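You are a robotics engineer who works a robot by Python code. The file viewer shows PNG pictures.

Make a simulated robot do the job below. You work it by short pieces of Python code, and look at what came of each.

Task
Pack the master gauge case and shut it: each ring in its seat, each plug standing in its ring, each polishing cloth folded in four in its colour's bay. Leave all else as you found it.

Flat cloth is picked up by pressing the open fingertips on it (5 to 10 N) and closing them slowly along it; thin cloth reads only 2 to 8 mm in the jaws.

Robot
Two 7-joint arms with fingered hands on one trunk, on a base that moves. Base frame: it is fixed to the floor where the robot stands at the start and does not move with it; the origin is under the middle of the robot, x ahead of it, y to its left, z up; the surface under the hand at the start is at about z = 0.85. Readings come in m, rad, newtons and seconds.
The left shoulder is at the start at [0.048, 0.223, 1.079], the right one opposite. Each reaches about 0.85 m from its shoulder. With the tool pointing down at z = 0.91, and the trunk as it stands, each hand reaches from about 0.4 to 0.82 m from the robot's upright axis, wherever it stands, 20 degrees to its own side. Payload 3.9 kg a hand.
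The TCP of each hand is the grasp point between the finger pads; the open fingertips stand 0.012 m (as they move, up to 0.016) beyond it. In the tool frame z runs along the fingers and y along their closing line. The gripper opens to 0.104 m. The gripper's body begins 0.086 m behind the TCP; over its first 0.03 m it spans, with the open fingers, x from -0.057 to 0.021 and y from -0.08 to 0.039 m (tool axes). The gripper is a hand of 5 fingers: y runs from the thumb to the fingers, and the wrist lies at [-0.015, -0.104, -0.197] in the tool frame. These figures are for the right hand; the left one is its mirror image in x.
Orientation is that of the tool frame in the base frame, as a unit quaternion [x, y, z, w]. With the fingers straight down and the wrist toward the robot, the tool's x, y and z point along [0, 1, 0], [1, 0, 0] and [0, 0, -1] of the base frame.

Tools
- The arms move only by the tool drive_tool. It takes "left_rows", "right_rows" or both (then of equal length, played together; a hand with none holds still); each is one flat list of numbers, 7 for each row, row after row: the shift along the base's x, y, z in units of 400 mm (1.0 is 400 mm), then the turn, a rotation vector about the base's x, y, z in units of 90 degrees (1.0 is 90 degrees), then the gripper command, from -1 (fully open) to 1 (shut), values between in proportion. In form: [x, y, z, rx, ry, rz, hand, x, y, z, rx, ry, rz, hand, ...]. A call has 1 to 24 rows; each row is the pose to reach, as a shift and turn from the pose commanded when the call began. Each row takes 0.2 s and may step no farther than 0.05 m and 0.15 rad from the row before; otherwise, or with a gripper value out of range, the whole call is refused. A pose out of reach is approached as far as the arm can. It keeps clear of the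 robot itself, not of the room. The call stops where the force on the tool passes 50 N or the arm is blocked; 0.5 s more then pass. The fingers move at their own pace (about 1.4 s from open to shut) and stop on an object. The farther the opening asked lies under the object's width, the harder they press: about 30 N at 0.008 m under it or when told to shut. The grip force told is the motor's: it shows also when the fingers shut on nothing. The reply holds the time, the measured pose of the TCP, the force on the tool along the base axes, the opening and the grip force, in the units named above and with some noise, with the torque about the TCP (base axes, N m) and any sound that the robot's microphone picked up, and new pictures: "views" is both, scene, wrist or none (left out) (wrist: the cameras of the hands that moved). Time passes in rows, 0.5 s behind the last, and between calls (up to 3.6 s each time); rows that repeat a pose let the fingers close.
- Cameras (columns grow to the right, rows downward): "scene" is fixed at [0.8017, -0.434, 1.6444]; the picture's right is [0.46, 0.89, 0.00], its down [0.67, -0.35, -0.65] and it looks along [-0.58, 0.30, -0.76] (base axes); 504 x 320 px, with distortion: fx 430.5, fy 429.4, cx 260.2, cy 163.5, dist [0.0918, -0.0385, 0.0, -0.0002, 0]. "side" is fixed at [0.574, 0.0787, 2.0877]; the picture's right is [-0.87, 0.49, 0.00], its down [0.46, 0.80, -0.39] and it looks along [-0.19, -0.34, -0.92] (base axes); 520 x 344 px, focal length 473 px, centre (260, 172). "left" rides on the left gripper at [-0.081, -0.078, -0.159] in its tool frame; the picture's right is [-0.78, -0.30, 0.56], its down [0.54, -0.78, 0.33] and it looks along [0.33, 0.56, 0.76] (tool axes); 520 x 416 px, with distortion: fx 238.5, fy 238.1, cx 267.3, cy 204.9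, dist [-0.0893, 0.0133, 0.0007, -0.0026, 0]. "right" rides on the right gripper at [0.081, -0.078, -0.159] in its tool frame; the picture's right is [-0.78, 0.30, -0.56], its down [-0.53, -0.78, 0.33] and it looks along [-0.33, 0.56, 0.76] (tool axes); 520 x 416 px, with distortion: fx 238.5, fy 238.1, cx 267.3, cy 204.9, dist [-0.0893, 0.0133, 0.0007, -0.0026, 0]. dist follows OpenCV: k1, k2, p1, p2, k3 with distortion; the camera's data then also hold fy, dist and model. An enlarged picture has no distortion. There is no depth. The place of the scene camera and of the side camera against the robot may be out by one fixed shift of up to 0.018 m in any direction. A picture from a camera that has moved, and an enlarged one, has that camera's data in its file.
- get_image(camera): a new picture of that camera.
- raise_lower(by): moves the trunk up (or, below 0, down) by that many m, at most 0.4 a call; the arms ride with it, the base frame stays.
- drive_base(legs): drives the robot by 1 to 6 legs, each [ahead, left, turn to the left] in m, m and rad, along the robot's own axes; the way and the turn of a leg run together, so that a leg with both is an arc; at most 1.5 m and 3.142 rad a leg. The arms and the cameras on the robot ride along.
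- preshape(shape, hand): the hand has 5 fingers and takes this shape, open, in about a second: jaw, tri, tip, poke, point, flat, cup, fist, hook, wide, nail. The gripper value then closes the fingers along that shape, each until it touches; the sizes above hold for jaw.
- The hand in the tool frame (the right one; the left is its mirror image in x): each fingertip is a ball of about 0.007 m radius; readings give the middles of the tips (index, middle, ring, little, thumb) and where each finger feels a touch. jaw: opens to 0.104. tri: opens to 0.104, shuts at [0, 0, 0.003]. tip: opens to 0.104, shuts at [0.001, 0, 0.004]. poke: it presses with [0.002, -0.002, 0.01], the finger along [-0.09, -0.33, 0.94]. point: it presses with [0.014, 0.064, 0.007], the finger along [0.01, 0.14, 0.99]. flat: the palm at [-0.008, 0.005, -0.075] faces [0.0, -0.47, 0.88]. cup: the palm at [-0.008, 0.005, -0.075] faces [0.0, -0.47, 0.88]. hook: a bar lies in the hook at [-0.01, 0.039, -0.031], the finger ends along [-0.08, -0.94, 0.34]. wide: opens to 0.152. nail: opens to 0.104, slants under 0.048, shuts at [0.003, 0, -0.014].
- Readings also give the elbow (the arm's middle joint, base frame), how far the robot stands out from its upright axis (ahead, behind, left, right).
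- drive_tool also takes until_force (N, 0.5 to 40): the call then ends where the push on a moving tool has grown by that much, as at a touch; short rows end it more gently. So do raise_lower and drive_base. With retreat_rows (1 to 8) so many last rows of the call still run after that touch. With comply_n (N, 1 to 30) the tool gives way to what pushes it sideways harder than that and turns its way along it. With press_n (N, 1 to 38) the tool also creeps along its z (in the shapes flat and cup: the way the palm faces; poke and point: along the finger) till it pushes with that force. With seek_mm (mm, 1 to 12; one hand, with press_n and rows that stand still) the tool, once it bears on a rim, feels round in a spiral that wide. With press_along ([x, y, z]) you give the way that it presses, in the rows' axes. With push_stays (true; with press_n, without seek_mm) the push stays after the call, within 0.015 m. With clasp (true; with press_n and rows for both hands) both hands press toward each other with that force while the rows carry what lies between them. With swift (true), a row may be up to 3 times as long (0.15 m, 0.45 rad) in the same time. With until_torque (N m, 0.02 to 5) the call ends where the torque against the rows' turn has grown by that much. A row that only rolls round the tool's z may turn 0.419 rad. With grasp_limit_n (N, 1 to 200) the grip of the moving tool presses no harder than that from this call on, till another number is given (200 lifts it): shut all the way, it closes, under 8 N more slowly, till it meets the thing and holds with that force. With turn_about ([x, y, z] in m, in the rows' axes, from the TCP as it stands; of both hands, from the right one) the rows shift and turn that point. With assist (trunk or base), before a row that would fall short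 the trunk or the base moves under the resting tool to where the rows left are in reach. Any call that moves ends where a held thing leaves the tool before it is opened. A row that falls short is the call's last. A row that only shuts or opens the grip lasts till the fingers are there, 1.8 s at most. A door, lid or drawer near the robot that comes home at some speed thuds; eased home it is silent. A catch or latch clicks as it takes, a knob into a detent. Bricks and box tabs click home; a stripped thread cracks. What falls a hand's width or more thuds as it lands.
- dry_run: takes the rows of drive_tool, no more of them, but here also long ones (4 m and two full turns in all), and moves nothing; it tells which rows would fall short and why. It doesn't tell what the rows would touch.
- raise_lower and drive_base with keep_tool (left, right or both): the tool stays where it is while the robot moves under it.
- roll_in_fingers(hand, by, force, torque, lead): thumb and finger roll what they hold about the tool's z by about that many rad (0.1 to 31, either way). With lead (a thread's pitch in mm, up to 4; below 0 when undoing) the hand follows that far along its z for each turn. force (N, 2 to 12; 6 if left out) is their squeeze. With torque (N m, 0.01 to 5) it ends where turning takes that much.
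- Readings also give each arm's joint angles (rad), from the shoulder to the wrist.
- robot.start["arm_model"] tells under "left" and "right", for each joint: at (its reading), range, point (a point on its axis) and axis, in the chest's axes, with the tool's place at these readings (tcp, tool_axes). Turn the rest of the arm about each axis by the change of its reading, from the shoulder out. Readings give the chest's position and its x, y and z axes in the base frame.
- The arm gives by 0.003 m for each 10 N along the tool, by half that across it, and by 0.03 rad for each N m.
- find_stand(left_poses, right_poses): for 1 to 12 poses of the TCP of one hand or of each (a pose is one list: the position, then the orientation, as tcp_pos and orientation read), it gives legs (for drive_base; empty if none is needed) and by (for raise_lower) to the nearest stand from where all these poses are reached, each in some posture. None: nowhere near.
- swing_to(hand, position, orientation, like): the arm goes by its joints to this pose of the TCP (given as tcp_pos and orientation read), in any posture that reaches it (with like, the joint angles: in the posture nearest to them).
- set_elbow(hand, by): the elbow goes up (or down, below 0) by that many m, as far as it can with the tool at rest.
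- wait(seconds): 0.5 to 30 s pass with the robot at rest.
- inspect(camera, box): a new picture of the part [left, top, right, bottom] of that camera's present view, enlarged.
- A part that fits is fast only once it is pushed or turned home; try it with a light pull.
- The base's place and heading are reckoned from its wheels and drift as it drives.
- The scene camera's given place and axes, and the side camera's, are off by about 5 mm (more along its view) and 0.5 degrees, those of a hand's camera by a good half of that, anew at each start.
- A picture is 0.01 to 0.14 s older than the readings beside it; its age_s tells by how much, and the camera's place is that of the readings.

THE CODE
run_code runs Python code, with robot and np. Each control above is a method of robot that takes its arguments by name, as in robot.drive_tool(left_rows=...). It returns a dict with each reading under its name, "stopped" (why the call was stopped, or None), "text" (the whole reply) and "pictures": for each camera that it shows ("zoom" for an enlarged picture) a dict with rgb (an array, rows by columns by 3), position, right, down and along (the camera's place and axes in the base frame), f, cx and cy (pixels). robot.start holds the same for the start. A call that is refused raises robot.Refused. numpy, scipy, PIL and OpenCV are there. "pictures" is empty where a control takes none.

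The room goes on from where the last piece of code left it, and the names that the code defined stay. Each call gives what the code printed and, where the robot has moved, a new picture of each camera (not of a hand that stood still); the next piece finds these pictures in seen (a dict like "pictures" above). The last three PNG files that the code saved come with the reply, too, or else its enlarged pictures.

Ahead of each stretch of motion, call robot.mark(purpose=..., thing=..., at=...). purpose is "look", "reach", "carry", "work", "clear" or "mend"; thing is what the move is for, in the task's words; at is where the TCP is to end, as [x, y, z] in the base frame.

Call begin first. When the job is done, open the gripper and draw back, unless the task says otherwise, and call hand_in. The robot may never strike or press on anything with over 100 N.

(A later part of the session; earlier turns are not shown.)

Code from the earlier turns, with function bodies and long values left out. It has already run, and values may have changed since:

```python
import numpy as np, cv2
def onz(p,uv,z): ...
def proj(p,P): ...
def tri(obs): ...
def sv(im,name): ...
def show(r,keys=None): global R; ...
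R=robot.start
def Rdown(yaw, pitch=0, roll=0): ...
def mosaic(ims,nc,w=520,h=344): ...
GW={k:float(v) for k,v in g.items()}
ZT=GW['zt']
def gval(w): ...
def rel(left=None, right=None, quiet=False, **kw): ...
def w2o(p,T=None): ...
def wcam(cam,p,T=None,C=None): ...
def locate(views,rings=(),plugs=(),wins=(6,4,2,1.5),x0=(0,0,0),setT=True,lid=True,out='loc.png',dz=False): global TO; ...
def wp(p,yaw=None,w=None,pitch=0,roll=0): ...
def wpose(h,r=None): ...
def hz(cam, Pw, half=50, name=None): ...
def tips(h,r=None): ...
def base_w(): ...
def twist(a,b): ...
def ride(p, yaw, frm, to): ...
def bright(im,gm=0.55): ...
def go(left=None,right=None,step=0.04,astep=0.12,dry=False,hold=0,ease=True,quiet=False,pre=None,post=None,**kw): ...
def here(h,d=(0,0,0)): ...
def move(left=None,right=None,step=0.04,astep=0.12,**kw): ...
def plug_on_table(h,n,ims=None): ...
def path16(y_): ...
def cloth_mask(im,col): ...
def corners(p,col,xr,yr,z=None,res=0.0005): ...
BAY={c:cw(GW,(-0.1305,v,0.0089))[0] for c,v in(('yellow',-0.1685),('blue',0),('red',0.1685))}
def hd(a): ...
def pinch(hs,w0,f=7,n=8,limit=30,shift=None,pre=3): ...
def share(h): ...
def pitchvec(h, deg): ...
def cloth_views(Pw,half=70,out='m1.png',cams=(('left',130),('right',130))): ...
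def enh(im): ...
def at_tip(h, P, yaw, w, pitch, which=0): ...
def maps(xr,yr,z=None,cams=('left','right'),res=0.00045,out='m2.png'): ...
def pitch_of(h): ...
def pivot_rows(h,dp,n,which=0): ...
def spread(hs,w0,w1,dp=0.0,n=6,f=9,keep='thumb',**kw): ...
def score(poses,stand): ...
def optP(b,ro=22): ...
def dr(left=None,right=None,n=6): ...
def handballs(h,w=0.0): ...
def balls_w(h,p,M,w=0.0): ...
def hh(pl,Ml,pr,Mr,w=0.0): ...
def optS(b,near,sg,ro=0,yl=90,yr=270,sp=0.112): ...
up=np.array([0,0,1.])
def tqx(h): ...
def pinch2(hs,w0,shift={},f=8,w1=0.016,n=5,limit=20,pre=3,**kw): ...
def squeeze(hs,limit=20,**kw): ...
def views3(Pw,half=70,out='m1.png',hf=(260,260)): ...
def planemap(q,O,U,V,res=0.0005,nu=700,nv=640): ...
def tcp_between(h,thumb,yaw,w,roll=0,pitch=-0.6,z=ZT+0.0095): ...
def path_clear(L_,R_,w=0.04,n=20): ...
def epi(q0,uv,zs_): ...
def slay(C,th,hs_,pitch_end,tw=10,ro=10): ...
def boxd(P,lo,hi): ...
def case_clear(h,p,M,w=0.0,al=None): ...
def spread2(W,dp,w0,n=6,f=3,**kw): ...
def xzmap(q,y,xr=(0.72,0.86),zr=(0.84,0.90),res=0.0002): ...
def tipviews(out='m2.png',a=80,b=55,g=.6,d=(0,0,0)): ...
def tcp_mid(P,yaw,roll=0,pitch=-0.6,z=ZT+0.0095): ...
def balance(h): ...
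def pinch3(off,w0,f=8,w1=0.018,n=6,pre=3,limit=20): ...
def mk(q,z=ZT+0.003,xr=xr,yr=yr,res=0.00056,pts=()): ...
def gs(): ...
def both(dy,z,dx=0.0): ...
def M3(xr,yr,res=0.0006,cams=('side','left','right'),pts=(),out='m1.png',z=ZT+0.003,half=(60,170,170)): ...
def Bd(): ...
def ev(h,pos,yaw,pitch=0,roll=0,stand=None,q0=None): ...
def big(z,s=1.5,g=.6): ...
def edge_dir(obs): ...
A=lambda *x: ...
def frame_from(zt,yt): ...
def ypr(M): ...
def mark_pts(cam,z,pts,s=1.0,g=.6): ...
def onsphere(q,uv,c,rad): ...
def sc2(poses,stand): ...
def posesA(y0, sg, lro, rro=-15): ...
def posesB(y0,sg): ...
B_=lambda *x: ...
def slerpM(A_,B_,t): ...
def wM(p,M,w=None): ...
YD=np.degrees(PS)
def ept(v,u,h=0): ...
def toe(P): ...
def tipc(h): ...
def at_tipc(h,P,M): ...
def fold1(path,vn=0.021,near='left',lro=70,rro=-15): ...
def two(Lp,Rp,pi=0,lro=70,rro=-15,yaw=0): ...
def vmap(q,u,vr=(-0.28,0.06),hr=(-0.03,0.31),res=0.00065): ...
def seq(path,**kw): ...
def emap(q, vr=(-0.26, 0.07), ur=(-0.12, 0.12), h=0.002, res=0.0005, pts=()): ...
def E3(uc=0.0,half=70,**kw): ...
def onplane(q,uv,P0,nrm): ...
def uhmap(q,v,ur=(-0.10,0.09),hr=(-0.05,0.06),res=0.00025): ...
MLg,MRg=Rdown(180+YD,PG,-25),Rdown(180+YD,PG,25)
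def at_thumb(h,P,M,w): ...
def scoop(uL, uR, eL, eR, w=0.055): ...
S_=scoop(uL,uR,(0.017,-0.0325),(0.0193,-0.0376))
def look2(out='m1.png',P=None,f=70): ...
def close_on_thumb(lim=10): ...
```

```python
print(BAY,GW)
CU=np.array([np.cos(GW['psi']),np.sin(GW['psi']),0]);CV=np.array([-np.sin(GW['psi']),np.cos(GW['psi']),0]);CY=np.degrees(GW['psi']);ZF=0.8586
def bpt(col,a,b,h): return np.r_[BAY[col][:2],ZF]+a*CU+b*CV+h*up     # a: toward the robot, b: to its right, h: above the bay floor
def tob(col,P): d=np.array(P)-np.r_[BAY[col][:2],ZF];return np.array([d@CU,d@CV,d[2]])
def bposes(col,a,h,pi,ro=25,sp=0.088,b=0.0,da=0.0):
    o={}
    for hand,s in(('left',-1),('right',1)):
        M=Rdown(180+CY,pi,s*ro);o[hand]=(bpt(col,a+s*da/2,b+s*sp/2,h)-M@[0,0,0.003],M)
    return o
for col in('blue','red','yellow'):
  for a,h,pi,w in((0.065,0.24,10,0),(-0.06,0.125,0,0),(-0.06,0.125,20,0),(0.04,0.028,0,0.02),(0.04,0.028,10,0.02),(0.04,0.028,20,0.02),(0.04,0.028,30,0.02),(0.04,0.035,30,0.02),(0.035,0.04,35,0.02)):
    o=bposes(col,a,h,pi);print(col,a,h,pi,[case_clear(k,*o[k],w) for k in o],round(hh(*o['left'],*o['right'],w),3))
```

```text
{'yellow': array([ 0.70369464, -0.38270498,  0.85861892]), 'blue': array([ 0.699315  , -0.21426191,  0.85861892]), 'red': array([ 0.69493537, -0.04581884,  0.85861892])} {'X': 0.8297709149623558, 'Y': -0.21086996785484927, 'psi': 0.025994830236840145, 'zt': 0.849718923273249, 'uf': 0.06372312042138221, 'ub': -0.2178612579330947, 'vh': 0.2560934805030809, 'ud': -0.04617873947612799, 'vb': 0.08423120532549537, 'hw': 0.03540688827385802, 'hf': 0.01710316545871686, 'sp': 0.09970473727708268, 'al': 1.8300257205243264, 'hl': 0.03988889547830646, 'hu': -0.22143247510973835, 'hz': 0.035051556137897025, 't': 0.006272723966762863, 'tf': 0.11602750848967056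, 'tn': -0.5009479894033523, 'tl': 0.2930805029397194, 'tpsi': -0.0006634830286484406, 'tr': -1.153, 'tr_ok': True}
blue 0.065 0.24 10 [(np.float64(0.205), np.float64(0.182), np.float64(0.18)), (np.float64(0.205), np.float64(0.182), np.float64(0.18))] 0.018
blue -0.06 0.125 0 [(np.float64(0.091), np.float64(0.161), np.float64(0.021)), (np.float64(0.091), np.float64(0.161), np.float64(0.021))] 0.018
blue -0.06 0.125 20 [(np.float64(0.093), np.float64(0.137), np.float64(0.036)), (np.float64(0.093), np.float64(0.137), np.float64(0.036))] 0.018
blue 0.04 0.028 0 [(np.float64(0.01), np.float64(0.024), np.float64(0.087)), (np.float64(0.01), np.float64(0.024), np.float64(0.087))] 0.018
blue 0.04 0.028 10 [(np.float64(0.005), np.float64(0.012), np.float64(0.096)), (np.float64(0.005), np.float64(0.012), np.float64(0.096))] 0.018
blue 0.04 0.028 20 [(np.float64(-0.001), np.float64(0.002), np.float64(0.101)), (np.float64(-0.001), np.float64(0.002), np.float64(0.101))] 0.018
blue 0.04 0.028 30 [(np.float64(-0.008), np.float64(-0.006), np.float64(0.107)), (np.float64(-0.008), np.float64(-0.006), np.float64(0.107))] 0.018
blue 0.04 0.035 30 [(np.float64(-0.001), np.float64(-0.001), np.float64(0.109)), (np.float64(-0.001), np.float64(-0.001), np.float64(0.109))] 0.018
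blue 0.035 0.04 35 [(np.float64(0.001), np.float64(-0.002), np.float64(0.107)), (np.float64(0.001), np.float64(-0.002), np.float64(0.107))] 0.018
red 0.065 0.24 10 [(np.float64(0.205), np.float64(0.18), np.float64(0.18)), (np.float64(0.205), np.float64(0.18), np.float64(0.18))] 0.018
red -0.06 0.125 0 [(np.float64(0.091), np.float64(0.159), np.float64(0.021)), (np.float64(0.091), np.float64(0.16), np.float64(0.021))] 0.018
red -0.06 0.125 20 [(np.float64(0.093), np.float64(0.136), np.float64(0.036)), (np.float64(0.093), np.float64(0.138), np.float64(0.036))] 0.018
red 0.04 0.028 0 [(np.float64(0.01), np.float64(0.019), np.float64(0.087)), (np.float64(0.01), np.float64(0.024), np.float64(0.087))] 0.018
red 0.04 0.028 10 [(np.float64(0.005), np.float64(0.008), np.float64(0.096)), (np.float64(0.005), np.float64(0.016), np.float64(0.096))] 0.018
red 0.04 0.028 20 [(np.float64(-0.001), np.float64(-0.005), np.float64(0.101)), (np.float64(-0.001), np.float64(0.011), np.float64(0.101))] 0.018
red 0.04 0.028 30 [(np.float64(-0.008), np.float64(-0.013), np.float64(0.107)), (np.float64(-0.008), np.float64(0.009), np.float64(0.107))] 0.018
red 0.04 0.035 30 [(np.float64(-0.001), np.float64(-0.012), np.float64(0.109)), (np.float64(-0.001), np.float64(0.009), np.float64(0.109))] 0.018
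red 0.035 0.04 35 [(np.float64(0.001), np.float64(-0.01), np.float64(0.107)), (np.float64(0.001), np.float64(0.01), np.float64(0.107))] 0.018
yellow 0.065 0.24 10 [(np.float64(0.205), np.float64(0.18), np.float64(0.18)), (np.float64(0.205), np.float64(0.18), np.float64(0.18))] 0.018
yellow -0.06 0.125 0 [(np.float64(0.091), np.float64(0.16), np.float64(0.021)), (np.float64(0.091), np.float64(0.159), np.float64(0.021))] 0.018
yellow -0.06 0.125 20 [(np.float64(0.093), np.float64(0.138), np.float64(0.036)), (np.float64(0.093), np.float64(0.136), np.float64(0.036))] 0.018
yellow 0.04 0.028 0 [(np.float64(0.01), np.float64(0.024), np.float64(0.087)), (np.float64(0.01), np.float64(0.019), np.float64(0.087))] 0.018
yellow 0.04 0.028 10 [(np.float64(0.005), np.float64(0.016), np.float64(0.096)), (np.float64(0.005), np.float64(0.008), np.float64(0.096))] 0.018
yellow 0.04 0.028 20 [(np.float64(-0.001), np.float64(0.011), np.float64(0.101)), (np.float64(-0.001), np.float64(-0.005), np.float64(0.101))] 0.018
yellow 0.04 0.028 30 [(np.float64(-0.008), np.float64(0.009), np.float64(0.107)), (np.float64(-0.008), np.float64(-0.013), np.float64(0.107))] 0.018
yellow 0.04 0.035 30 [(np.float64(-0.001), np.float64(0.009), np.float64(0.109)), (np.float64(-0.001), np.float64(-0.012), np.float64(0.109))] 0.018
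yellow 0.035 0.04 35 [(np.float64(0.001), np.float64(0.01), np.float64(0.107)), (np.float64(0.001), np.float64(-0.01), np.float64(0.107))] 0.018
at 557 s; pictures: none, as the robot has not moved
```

```python
def posesBay(col):
    P=[]
    for a,h,pi in((0.068,0.255,15),(-0.064,0.115,15),(0.036,0.033,15)):
        o=bposes(col,a,h,pi)
        P+=[(k,o[k][0],180+CY,pi,s*25) for k,s in(('left',-1),('right',1))]
    return P
for col in('blue','yellow','red'):
    res=[];P=posesBay(col)
    for bx in(1.12,1.16,1.20,1.25):
        for by in np.arange(-0.60,-0.09,0.07):
            if np.hypot(bx-1.41,by+0.17)<0.37 or np.hypot(bx-1.35,max(0,-0.2-by))<0.26: continue
            hd0=np.degrees(np.arctan2(BAY[col][1]-by,BAY[col][0]-bx))%360
            for hdg in(hd0,(hd0+180)/2):
                a=sc2(P,(bx,by,hdg));res.append((min(a[3],(0.632-a[1])*8,a[2]*5)-100*a[0],(bx,round(by,2),round(hdg)),a))
    res.sort(key=lambda t:-t[0]);print(col)
    for r_ in res[:5]:print(np.round(r_[0],2),r_[1],np.round(r_[2],3))
for pi in(10,15,20):
    for a,h,w in((0.036,0.033,0.0),(0.036,0.033,0.014),(0.05,0.05,0.02),(0.065,0.07,0.02)):
        o=bposes('blue',a,h,pi);print(pi,a,h,np.array([case_clear(k,*o[k],w) for k in o]).min(0))
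```

```text
blue
0.29 (1.25, np.float64(-0.53), 165) [0.    0.593 0.086 0.34 ]
0.27 (1.2, np.float64(-0.53), 164) [0.    0.554 0.085 0.28 ]
0.18 (1.2, np.float64(-0.6), 161) [0.    0.598 0.071 0.2  ]
0.17 (1.16, np.float64(-0.6), 160) [0.    0.57  0.069 0.18 ]
0.15 (1.16, np.float64(-0.53), 163) [0.    0.524 0.082 0.16 ]
yellow
0.42 (1.25, np.float64(-0.53), 172) [0.    0.514 0.12  0.43 ]
0.38 (1.25, np.float64(-0.6), 169) [0.    0.541 0.105 0.39 ]
0.34 (1.25, np.float64(-0.53), 165) [0.    0.542 0.135 0.35 ]
0.27 (1.2, np.float64(-0.53), 172) [0.    0.47  0.122 0.27 ]
0.26 (1.25, np.float64(-0.6), 158) [0.    0.581 0.125 0.27 ]
red
0.12 (1.16, np.float64(-0.46), 159) [0.    0.593 0.064 0.13 ]
0.09 (1.12, np.float64(-0.46), 158) [0.    0.567 0.061 0.1  ]
-1.28 (1.12, np.float64(-0.46), 136) [0.013 0.631 0.101 0.   ]
-1.43 (1.12, np.float64(-0.53), 156) [0.014 0.62  0.058 0.   ]
-1.88 (1.16, np.float64(-0.53), 157) [0.019 0.631 0.06  0.   ]
10 0.036 0.033 [0.015 0.019 0.099]
10 0.036 0.033 [0.013 0.018 0.096]
10 0.05 0.05 [0.018 0.023 0.111]
10 0.065 0.07 [0.034 0.031 0.131]
15 0.036 0.033 [0.012 0.013 0.103]
15 0.036 0.033 [0.009 0.012 0.098]
15 0.05 0.05 [0.017 0.019 0.114]
15 0.065 0.07 [0.032 0.029 0.134]
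20 0.036 0.033 [0.009 0.008 0.105]
20 0.036 0.033 [0.006 0.007 0.101]
20 0.05 0.05 [0.015 0.015 0.117]
20 0.065 0.07 [0.031 0.026 0.136]
at 557 s; pictures: none, as the robot has not moved
```

```python
frm=base_w();to=np.array([1.22,-0.525,np.radians(165)])
SP2=np.linalg.norm(tipc('left')-tipc('right'));print(SP2)
o=bposes('blue',0.066,0.305,15,sp=SP2)
uc=(toe(tipc('left'))[1]+toe(tipc('right'))[1])/2
def epose(v,h,pi,u=uc,sp=None,ro=25):
    sp=SP2 if sp is None else sp;out=[]
    for s in(-1,1):
        M=Rdown(180+YD,pi,s*ro);out.append(wM(ept(v,u+s*sp/2,h)-M@[0,0,0.003],M))
    return out
W_=[epose(0.016,0.035,80),epose(-0.025,0.125,55),epose(-0.09,0.225,32)]
fin=[]
for k,s in(('left',-1),('right',1)):
    p_,y_=ride(o[k][0],180+CY,frm,to);fin.append(wp(p_,y_,None,15,s*25));print(p_,y_)
L_=[w[0] for w in W_]+[fin[0]];R_=[w[1] for w in W_]+[fin[1]]
print(path_clear(L_,R_,0.0))
robot.mark(purpose='carry',thing='blue polishing cloth',at=w2o(o['right'][0]).tolist())
r=move(L_,R_,step=0.022,astep=0.09,quiet=True,grasp_limit_n=5);gs();print(R['left_joint angles'],R['right_joint angles'])
views3(tipc('right')+[0,-0.04,-0.12],half=80,hf=(260,260))
```

```text
0.08934169301430807
[ 0.84587324 -0.87983029  1.16622628] -154.13649945317061
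[ 0.80579368 -0.79715571  1.16622628] -154.13649945317061
0.01842522887330106
left [ 0.8468 -0.8805  1.1669] w 0.0001 g 4.8 tips d [-0.0035  0.0139 -0.0006] F [0.3, 0.6, 0.0]
right [ 0.8064 -0.7966  1.1642] w 0.0 g 4.8 tips d [0.007  0.0097 0.0001] F [-0.1, 0.3, 0.7]
[1.265, -0.07, -1.126, 1.662, 0.258, -1.744, 1.623] [0.771, 0.515, -0.012, 1.765, 1.077, -1.564, 0.197]
at 563 s; pictures: scene, right, left, side, m1.png
```

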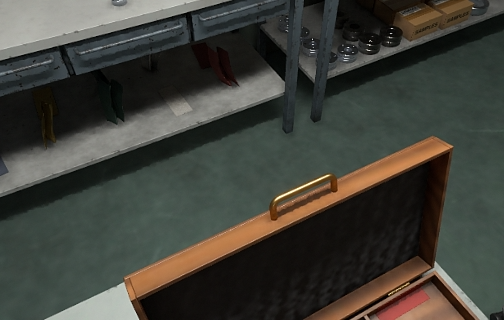

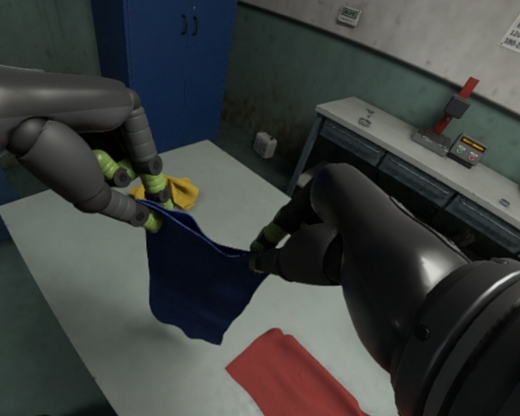

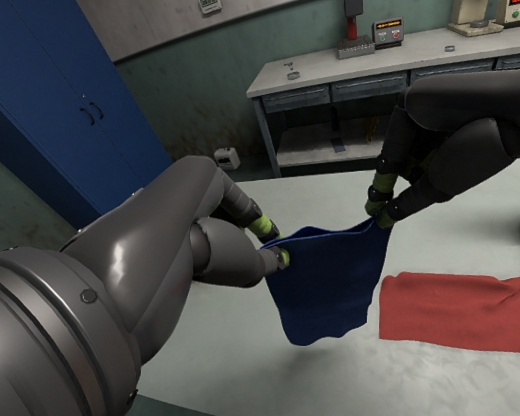

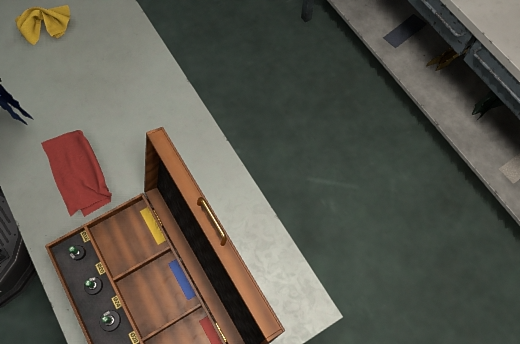

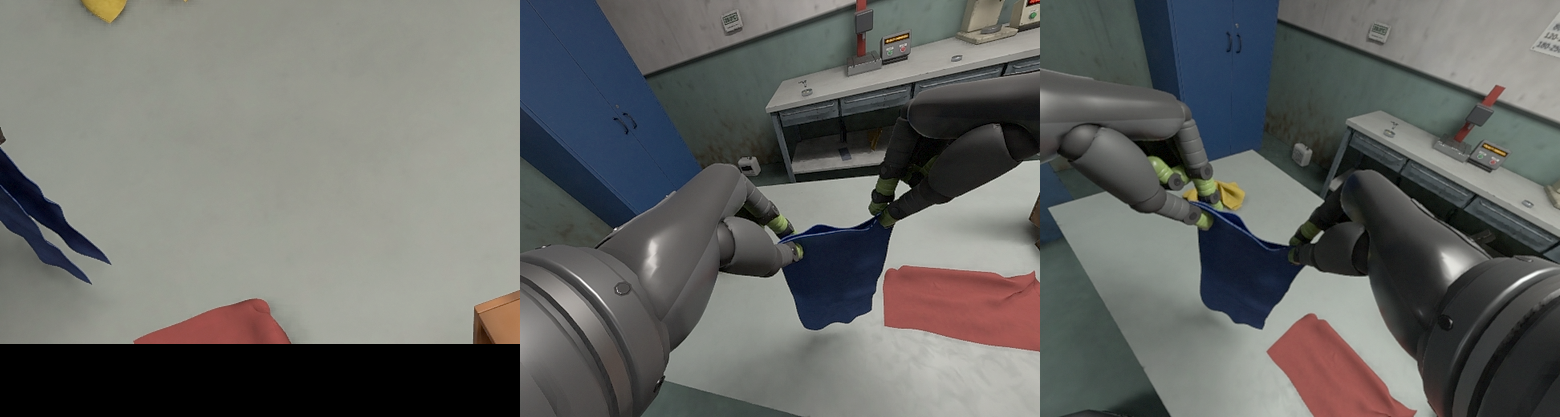

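```python
r=show(robot.drive_base(legs=[twist(base_w(),to)]));print(base_w());gs()
pL=robot.get_image(camera='left')['pictures']['left'];pR=robot.get_image(camera='right')['pictures']['right']
x=locate([('left',pL),('right',pR)],wins=(12,8,4,2,1.5))
print([tob('blue',tipc(h)).round(4) for h in('left','right')])
```

```text
[ 1.2206316  -0.52599943  2.87601637]
left [ 0.7674 -0.2534  1.1649] w 0.0001 g 4.8 tips d [-0.0043  0.0128 -0.0001] F [-0.3, 0.6, -0.8]
right [ 0.7655 -0.1633  1.1638] w 0.0 g 5.1 tips d [0.007  0.0097 0.0001] F [-1.0, 0.2, 0.1]
fit n=1221 med=0.49 inl=0.86 [-0.0009 -0.0041 -0.0006]
TO [-0.067  -0.034   0.0385] robot in world [ 1.2197 -0.5301] 2.8755
[array([ 0.0676, -0.0432,  0.3021]), array([0.0679, 0.0441, 0.3003])]
at 568 s; pictures: scene, right, left, side, loc.png
```

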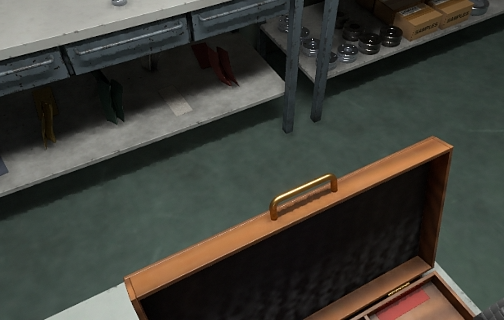

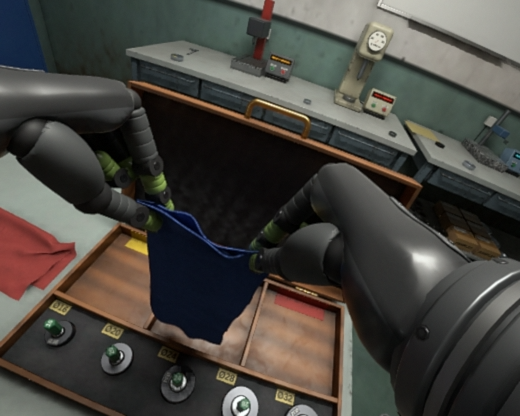

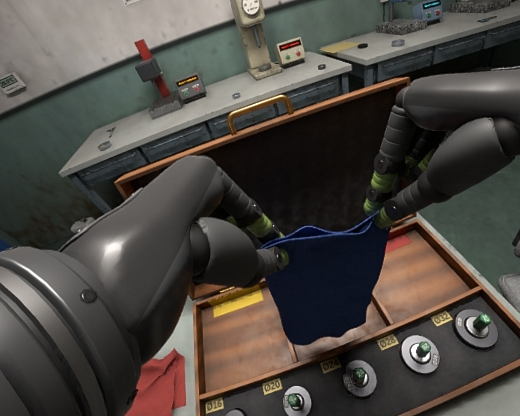

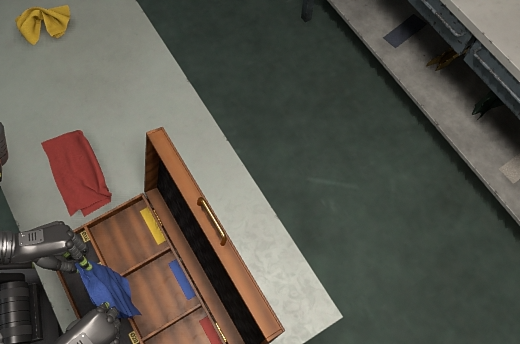

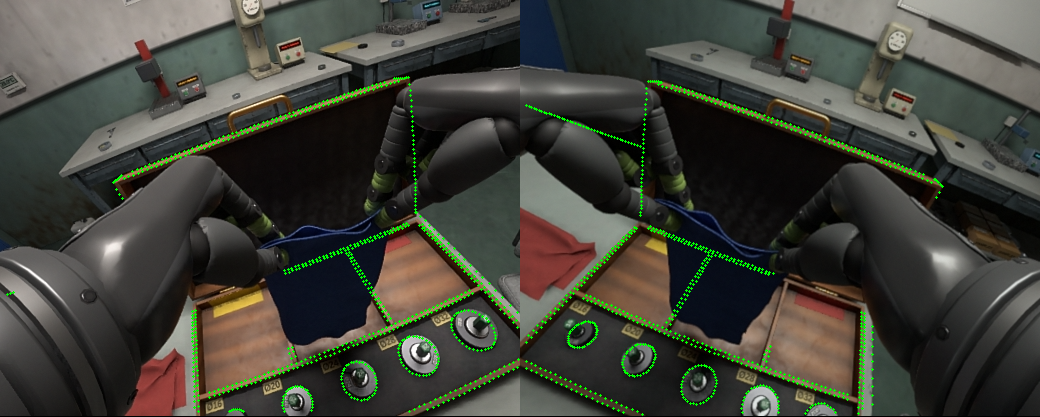

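```python
P0=bpt('blue',0.06,0,0.07)
zl=hz('left',P0,65);zr=hz('right',P0,65);zs=hz('side',P0,40)
sv(mosaic([big(z,1,.55) for z in(zl,zr,zs)],3,h=417),'m1.png')
```

```text
at 571 s; pictures: m1.png
```

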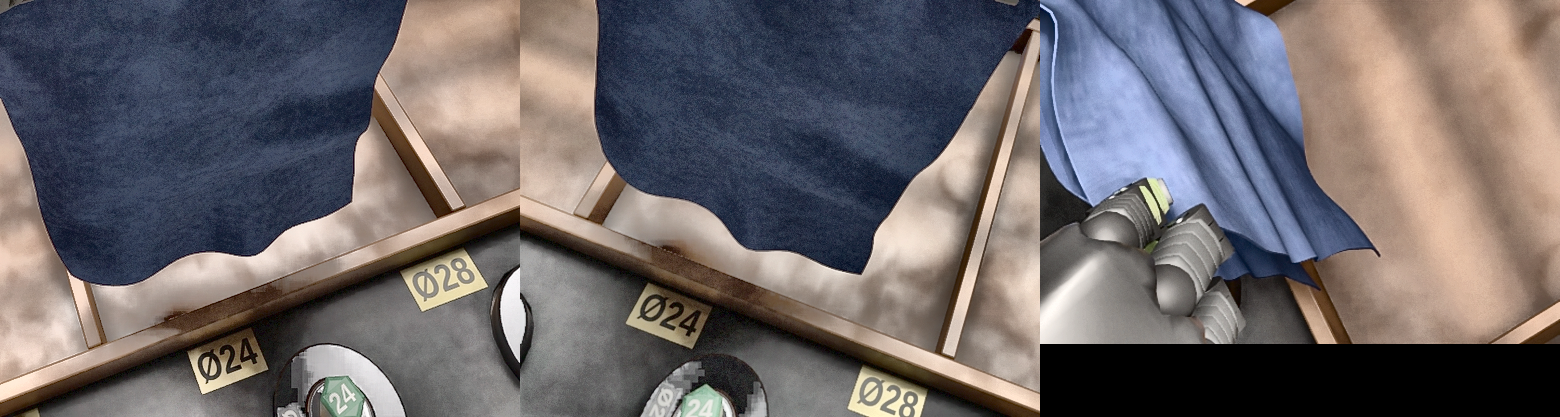

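```python
ql,qr,qs=wcam('left',zl),wcam('right',zr),wcam('side',zs)
P,e=tri([(ql,(351,203)),(qr,(343,274))]);print('near-layer corner',tob('blue',P).round(3),e,proj(qs,P))
P,e=tri([(ql,(351,203)),(qr,(343,274)),(qs,(278,290))]);print('  3 views',tob('blue',P).round(3),e)
print('far-layer corner',tob('blue',onz(qs,(339,257),P[2])).round(3))
P2,e=tri([(ql,(68,275)),(qr,(85,150))]);print('fold end',tob('blue',P2).round(3),e)
P2,e=tri([(ql,(245,255)),(qr,(225,248))]);print('mid',tob('blue',P2).round(3),e)
P2,e=tri([(ql,(110,286)),(qr,(125,192))]);print('left',tob('blue',P2).round(3),e)
```

```text
near-layer corner [0.074 0.038 0.065] [0.0006, 0.0006] [[273.38477279 291.01177781]]
  3 views [0.073 0.038 0.062] [0.0006, 0.0007, 0.0003]
far-layer corner [0.049 0.039 0.062]
fold end [ 0.061 -0.082  0.058] [0.0022, 0.0022]
mid [ 0.079 -0.01   0.062] [0.0017, 0.0017]
left [ 0.057 -0.07   0.011] [0.0023, 0.0023]
at 571 s; pictures: none, as the robot has not moved
```

```python
def bseq(col,path,sp=None,ro=25):
    sp=SP2-0.001 if sp is None else sp;L_=[];R_=[]
    for a,b,h,pi,dh,da in path:
        for hand,s,out in(('left',-1,L_),('right',1,R_)):
            M=Rdown(180+CY,pi,s*ro);out.append(wM(at_tipc(hand,bpt(col,a+s*da/2,b+s*sp/2,h+s*dh/2),M),M))
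    return L_,R_
SP2=np.linalg.norm(tipc('left')-tipc('right'));print(SP2)
L_,R_=bseq('blue',[(0.056,0.011,0.275,15,0.003,0),(0.06,0.012,0.258,15,0.004,0),(0.075,0.012,0.247,15,0.004,0),(0.073,0.012,0.238,15,0.004,0),(0.045,0.011,0.222,15,0.004,0),(0.012,0.01,0.19,15,0.004,0),(-0.06,0.008,0.121,15,0.004,0)])
print(path_clear(L_,R_,0.0))
robot.mark(purpose='work',thing='blue polishing cloth',at=R_[-1][0].tolist())
r=move(L_,R_,step=0.013,quiet=True);gs();print([tob('blue',tipc(h)).round(4) for h in('left','right')])
def bmap(q,col,h=0.003,half=0.1,res=0.0004,pts=()):
    n=int(2*half/res);im=np.ascontiguousarray(enh(bright(planemap(q,bpt(col,-half,-half,h),CV,CU,res,n,n),.7)));ov=im.copy()
    for t in np.arange(-0.08,0.081,0.02):
        c=int((t+half)/res);cv2.line(ov,(c,0),(c,n),(255,255,255),1);cv2.line(ov,(0,c),(n,c),(255,255,255),1)
    im=cv2.addWeighted(im,.8,ov,.2,0)
    for t in np.arange(-0.08,0.081,0.04):
        c=int((t+half)/res);cv2.putText(im,'%.2f'%t,(c-16,12),0,.38,(255,255,0),1);cv2.putText(im,'%.2f'%t,(2,c+4),0,.38,(255,255,0),1)
    for P in pts: a,b,_=tob(col,P);cv2.circle(im,(int((b+half)/res),int((a+half)/res)),int(.007/res),(255,0,0),1)
    return im
def B3(col,h=0.003,hf=(45,130,130),cams=('side','left','right')):
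    Q={c:wcam(c,hz(c,bpt(col,0,0,0),f_)) for c,f_ in zip(('side','left','right'),hf) if c in cams}
    sv(np.hstack([bmap(q,col,h,pts=[tipc('left'),tipc('right')]) for q in Q.values()]),'m1.png');sv(mosaic([big(q,1,.6) for q in Q.values()],3,h=417),'m2.png');return Q
Q=B3('blue')
```

```text
0.08730980112193035
0.016870160987648514
left [ 0.6393 -0.254   0.9831] w 0.0001 g 4.9 tips d [-0.0043  0.0128 -0.0001] F [0.9, 0.3, -0.4]
right [ 0.6384 -0.165   0.9877] w 0.0 g 5.1 tips d [ 0.0064  0.0108 -0.0009] F [0.2, 0.4, 1.1]
[array([-0.0596, -0.0367,  0.1203]), array([-0.0579,  0.0491,  0.1237])]
at 577 s; pictures: scene, right, left, side, m1.png, m2.png
```

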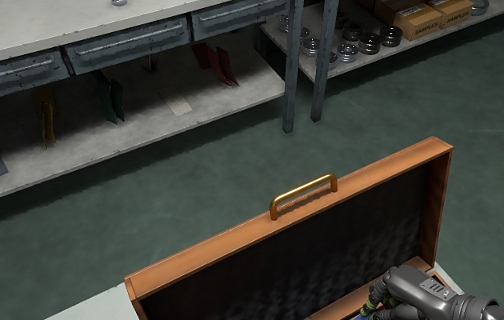

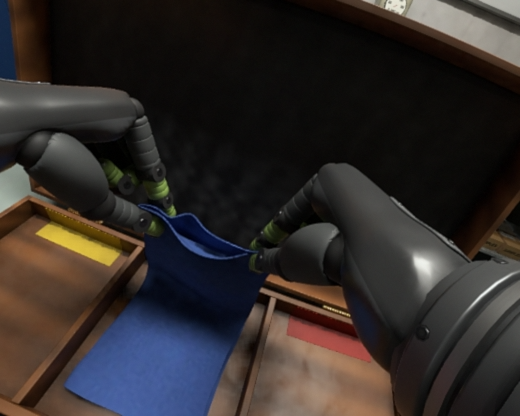

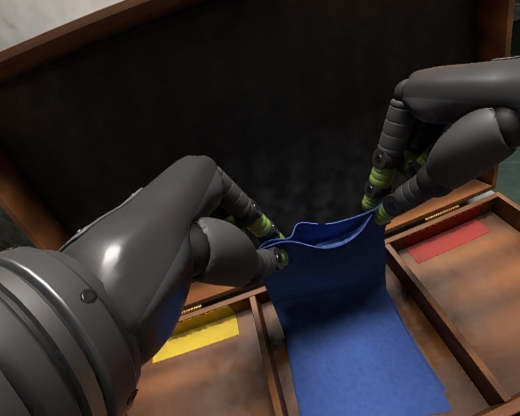

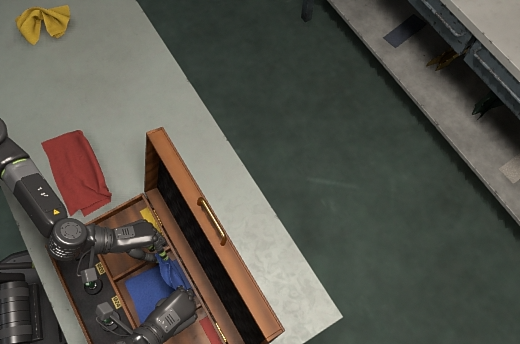

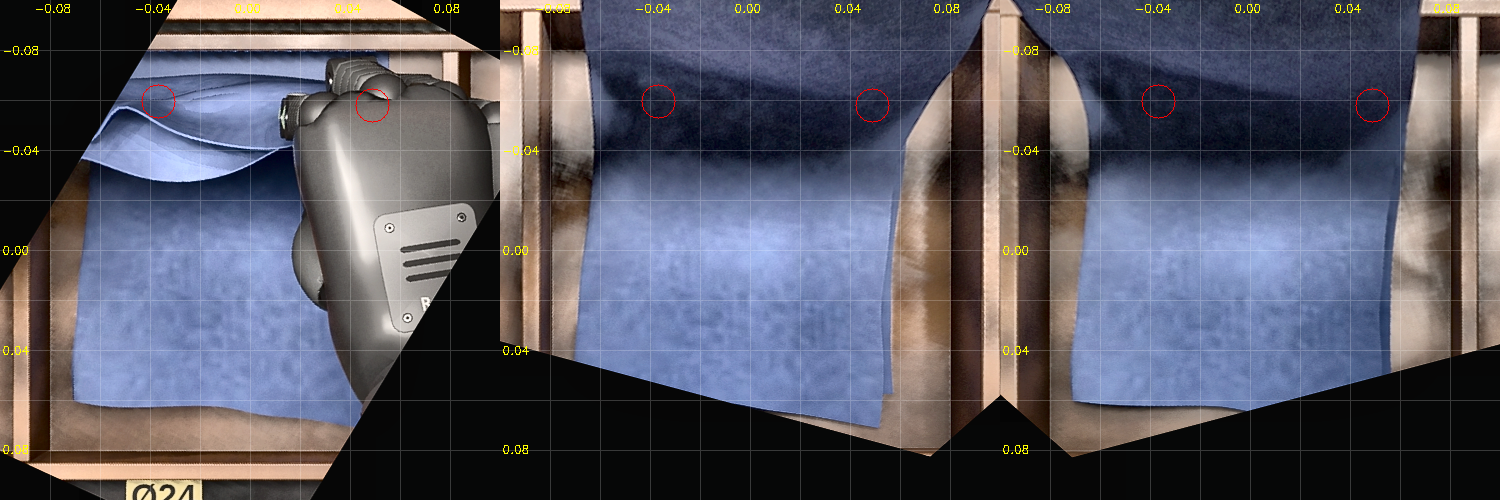

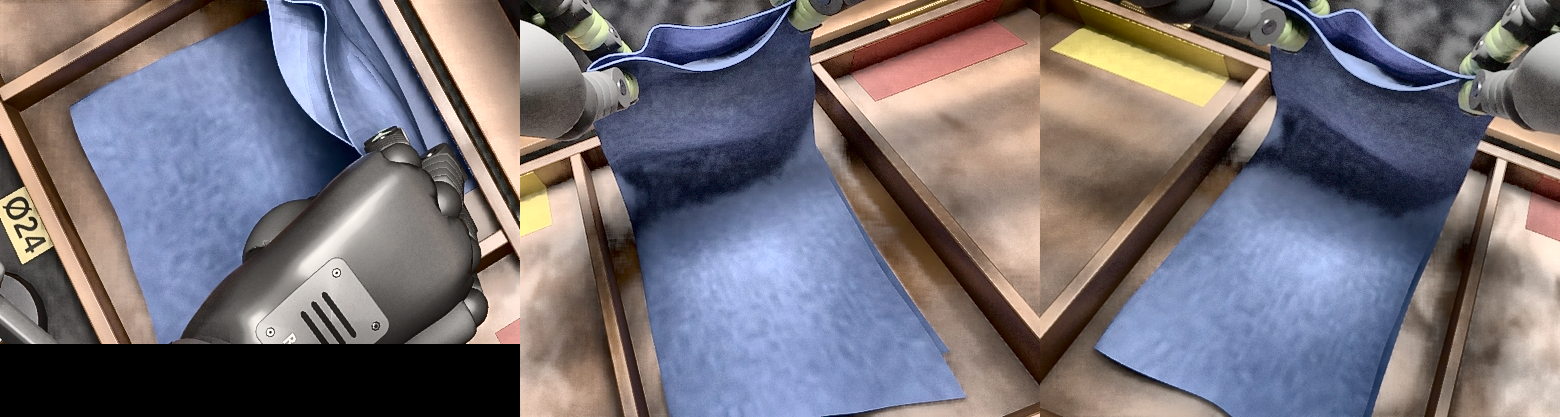

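```python
L_,R_=bseq('blue',[(-0.04,0.005,0.105,15,0.002,0),(-0.003,0.0,0.078,15,0,0),(0.026,-0.004,0.05,16,0,0),(0.037,-0.006,0.034,16,0,0.002)],sp=0.089)
robot.mark(purpose='work',thing='blue polishing cloth',at=R_[-1][0].tolist())
r=move(L_,R_,step=0.012,quiet=True);gs();print([tob('blue',tipc(h)).round(4) for h in('left','right')],[case_clear(h,*wpose(h),0.014) for h in('left','right')])
Q=B3('blue')
```

```text
left [ 0.7361 -0.2659  0.897 ] w 0.0001 g 4.7 tips d [-0.0043  0.0128 -0.0001] F [0.1, 0.2, 0.0]
right [ 0.7348 -0.1721  0.8983] w 0.0 g 5.2 tips d [ 0.0064  0.0108 -0.0009] F [0.2, -0.1, -1.1]
[array([ 0.0368, -0.0511,  0.0342]), array([0.0382, 0.0395, 0.0343])] [(np.float64(0.012), np.float64(0.011), np.float64(0.098)), (np.float64(0.013), np.float64(0.017), np.float64(0.099))]
at 580 s; pictures: scene, right, left, side, m1.png, m2.png
```

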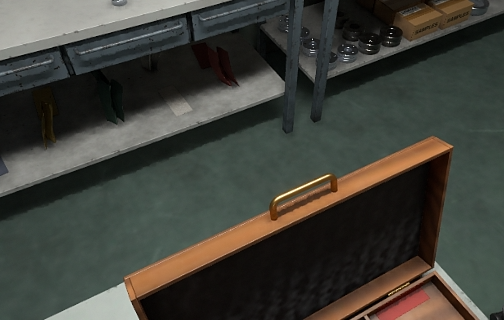

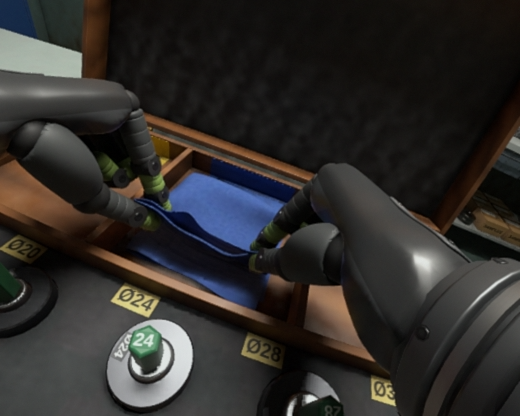

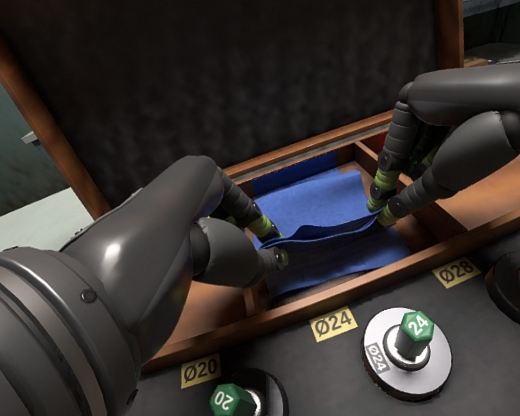

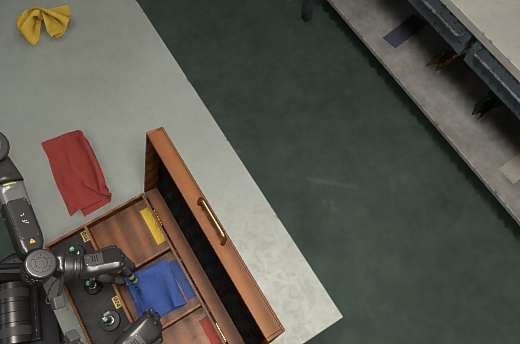

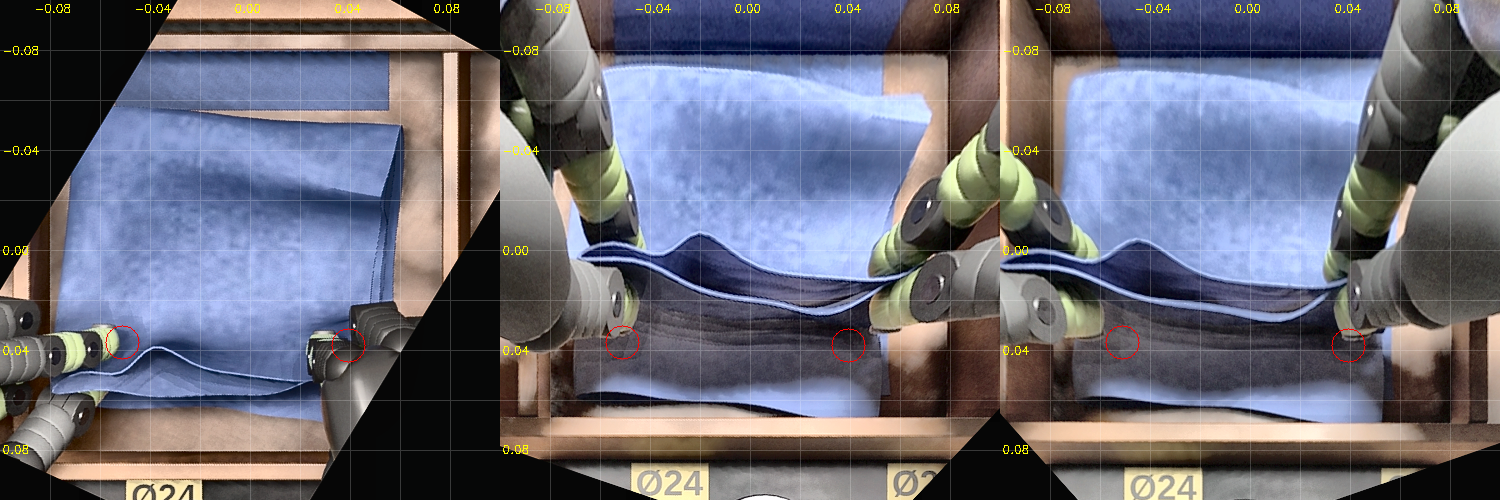

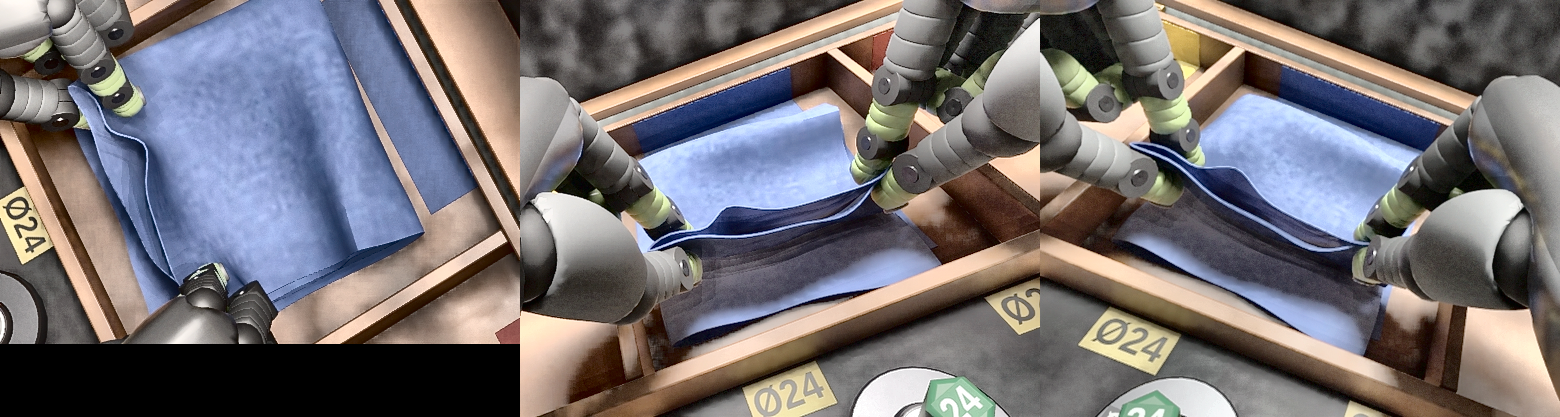

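```python
def brelease(col,path,pi=16,b=0.0,sp=0.089):
    L_=[];R_=[]
    for a,h,w,pi_,ex in path:
        o=bposes(col,a,h,pi_,sp=sp+ex,b=b);L_.append(wM(*o['left'],w));R_.append(wM(*o['right'],w))
        print(a,h,np.array([case_clear(k,*o[k],w) for k in o]).min(0))
    return L_,R_
L_,R_=brelease('blue',[(0.040,0.032,0.002,16,0),(0.044,0.034,0.012,16,0),(0.056,0.044,0.016,14,0),(0.072,0.07,0.022,12,0.01),(0.09,0.15,0.04,10,0.08)],b=-0.006)
robot.mark(purpose='clear',thing='blue polishing cloth',at=R_[-1][0].tolist())
r=go(L_[:3],R_[:3],step=0.005,quiet=True,ease=False,pre={'left':gval(0.004),'right':gval(0.004)})
r=go(L_[3:],R_[3:],step=0.02,quiet=True);gs()
Q=B3('blue')
```

```text
0.04 0.032 [0.009 0.006 0.107]
0.044 0.034 [0.007 0.006 0.107]
0.056 0.044 [0.01  0.01  0.119]
0.072 0.07 [0.033 0.022 0.138]
0.09 0.15 [0.115 0.081 0.169]
left [ 0.7942 -0.3034  1.0129] w 0.0394 g 0.0 tips d [0.0002 0.0544 0.0012] F [0.4, -1.1, -0.1]
right [ 0.7876 -0.1342  1.0125] w 0.0412 g 0.1 tips d [0.0006 0.055  0.0016] F [0.2, 0.2, -0.2]
at 585 s; pictures: scene, right, left, side, m1.png, m2.png
```

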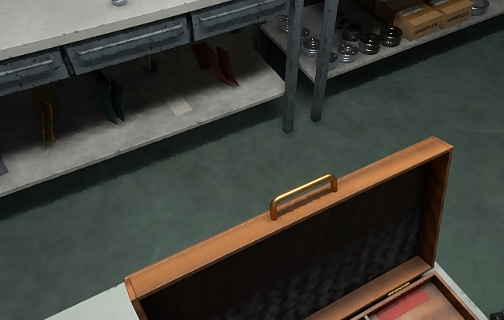

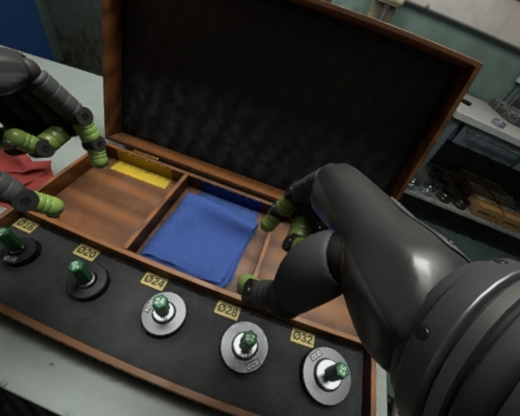

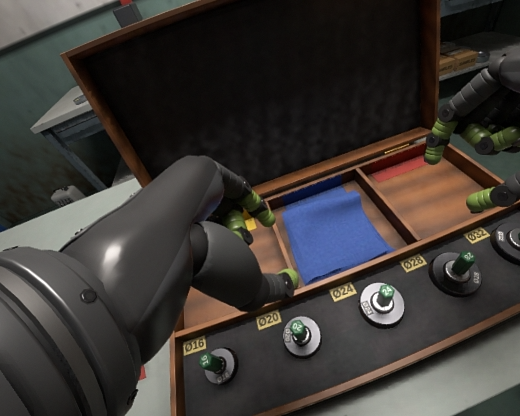

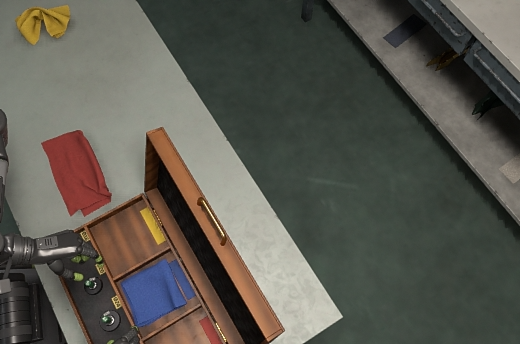

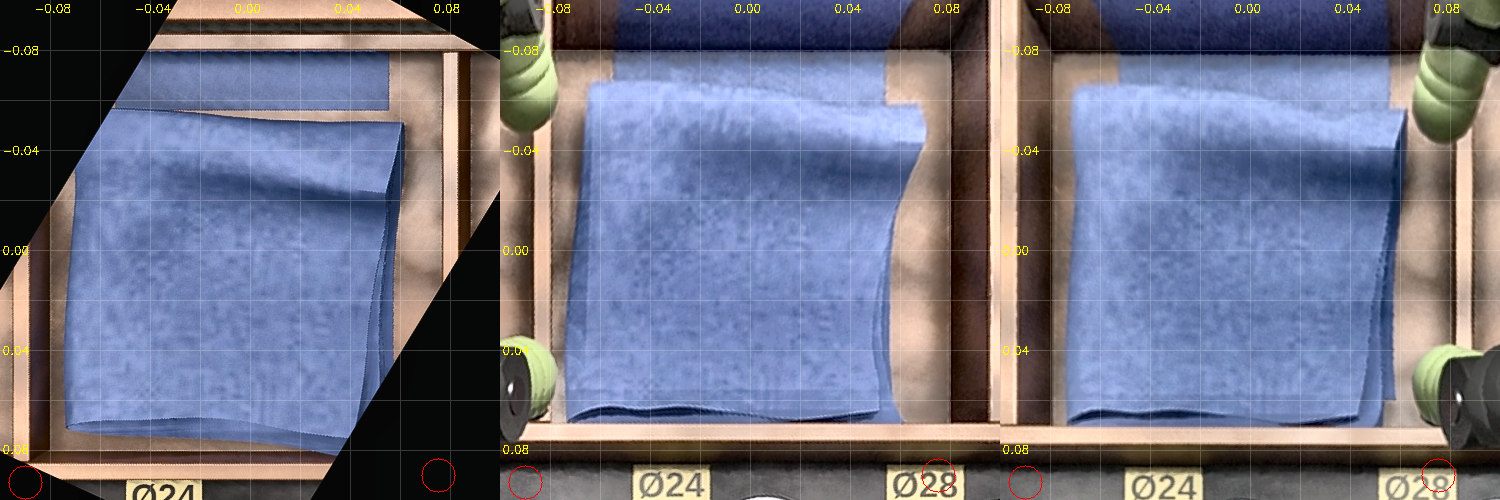

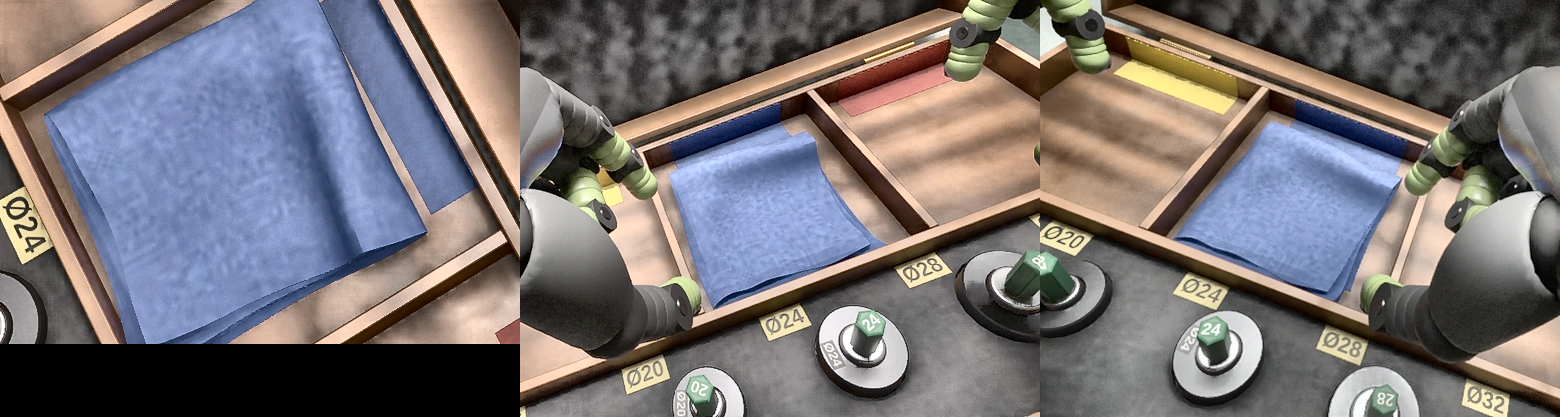

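```python
zs=hz('side',[0.76,-0.64,ZT],75);qs=wcam('side',zs)
sv(mk(qs,ZT+0.003,(0.64,0.90),(-0.84,-0.44),0.0004),'m1.png'); print(base_w())
```

```text
[ 1.21960546 -0.53013055  2.87545718]
at 585 s; pictures: m1.png
```

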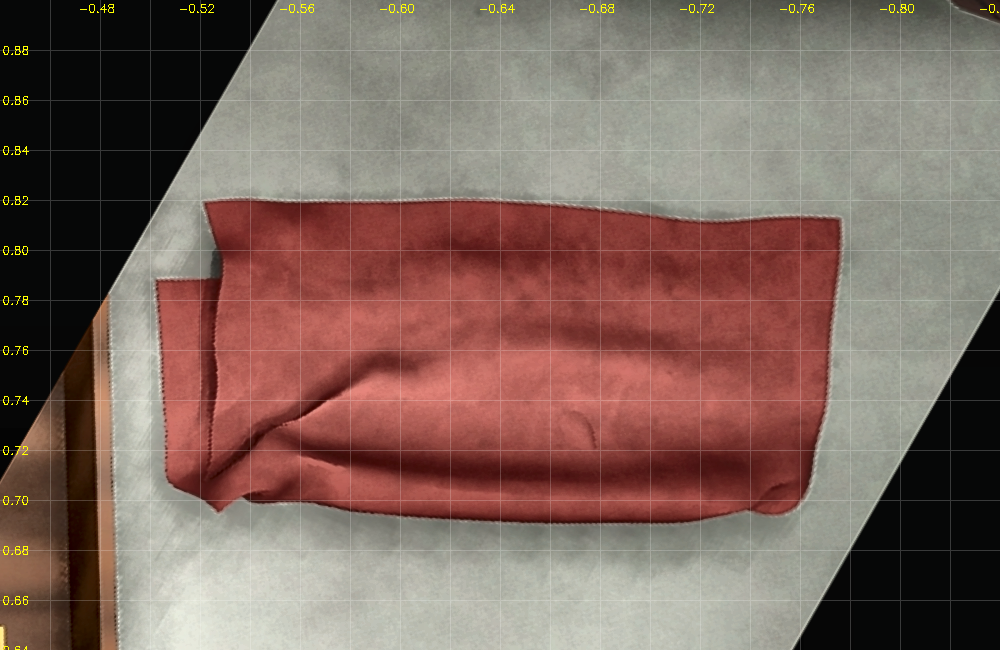

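```python
th=np.array([0.805,-0.546]);ix=np.array([0.7545,-0.546]);w0=0.036
p=tcp_mid((th+ix)/2,180,-10,z=ZT+0.012)
L_=[wp([0.785,-0.46,1.0],180,w0,5,-16),wp(p+[0,0.004,0.06],180,w0,-.6,-10),wp(p+[0,0,0.004],180,w0,-.6,-10)]
R_=[wp([0.785,-0.25,1.03],180,0.055,5,40),wp([0.78,-0.34,1.04],180,0.06,0,55)]
print(path_clear(L_,R_),case_clear('left',p,Rdown(180,0,-10),w0),case_clear('right',np.array([0.78,-0.34,1.04]),Rdown(180,0,55),0.06))
robot.mark(purpose='reach',thing='red polishing cloth',at=w2o(p).tolist())
r=move(L_,R_,step=0.028,quiet=True);gs();print(tips('left')[[0,4]].round(4))
Q=M3((0.68,0.88),(-0.66,-0.44),0.00043,pts=tips('left')[[0,4]],cams=('left','right'),half=(60,130,130))
```

```text
0.10427274969548844 (np.float64(0.068), np.float64(0.113), np.float64(0.132)) (np.float64(0.14), np.float64(0.117), np.float64(0.15))
left [ 0.7774 -0.5446  0.8692] w 0.0359 g 0.1 tips d [-0.0014  0.0514  0.0022] F [0.0, -0.8, 0.6]
right [ 0.7807 -0.337   1.0379] w 0.0584 g 0.1 tips d [0.001  0.0731 0.0017] F [0.2, -0.6, 0.1]
[[ 0.7522 -0.5429  0.8649]
 [ 0.8036 -0.5447  0.8675]]
at 589 s; pictures: scene, right, left, side, m1.png
```

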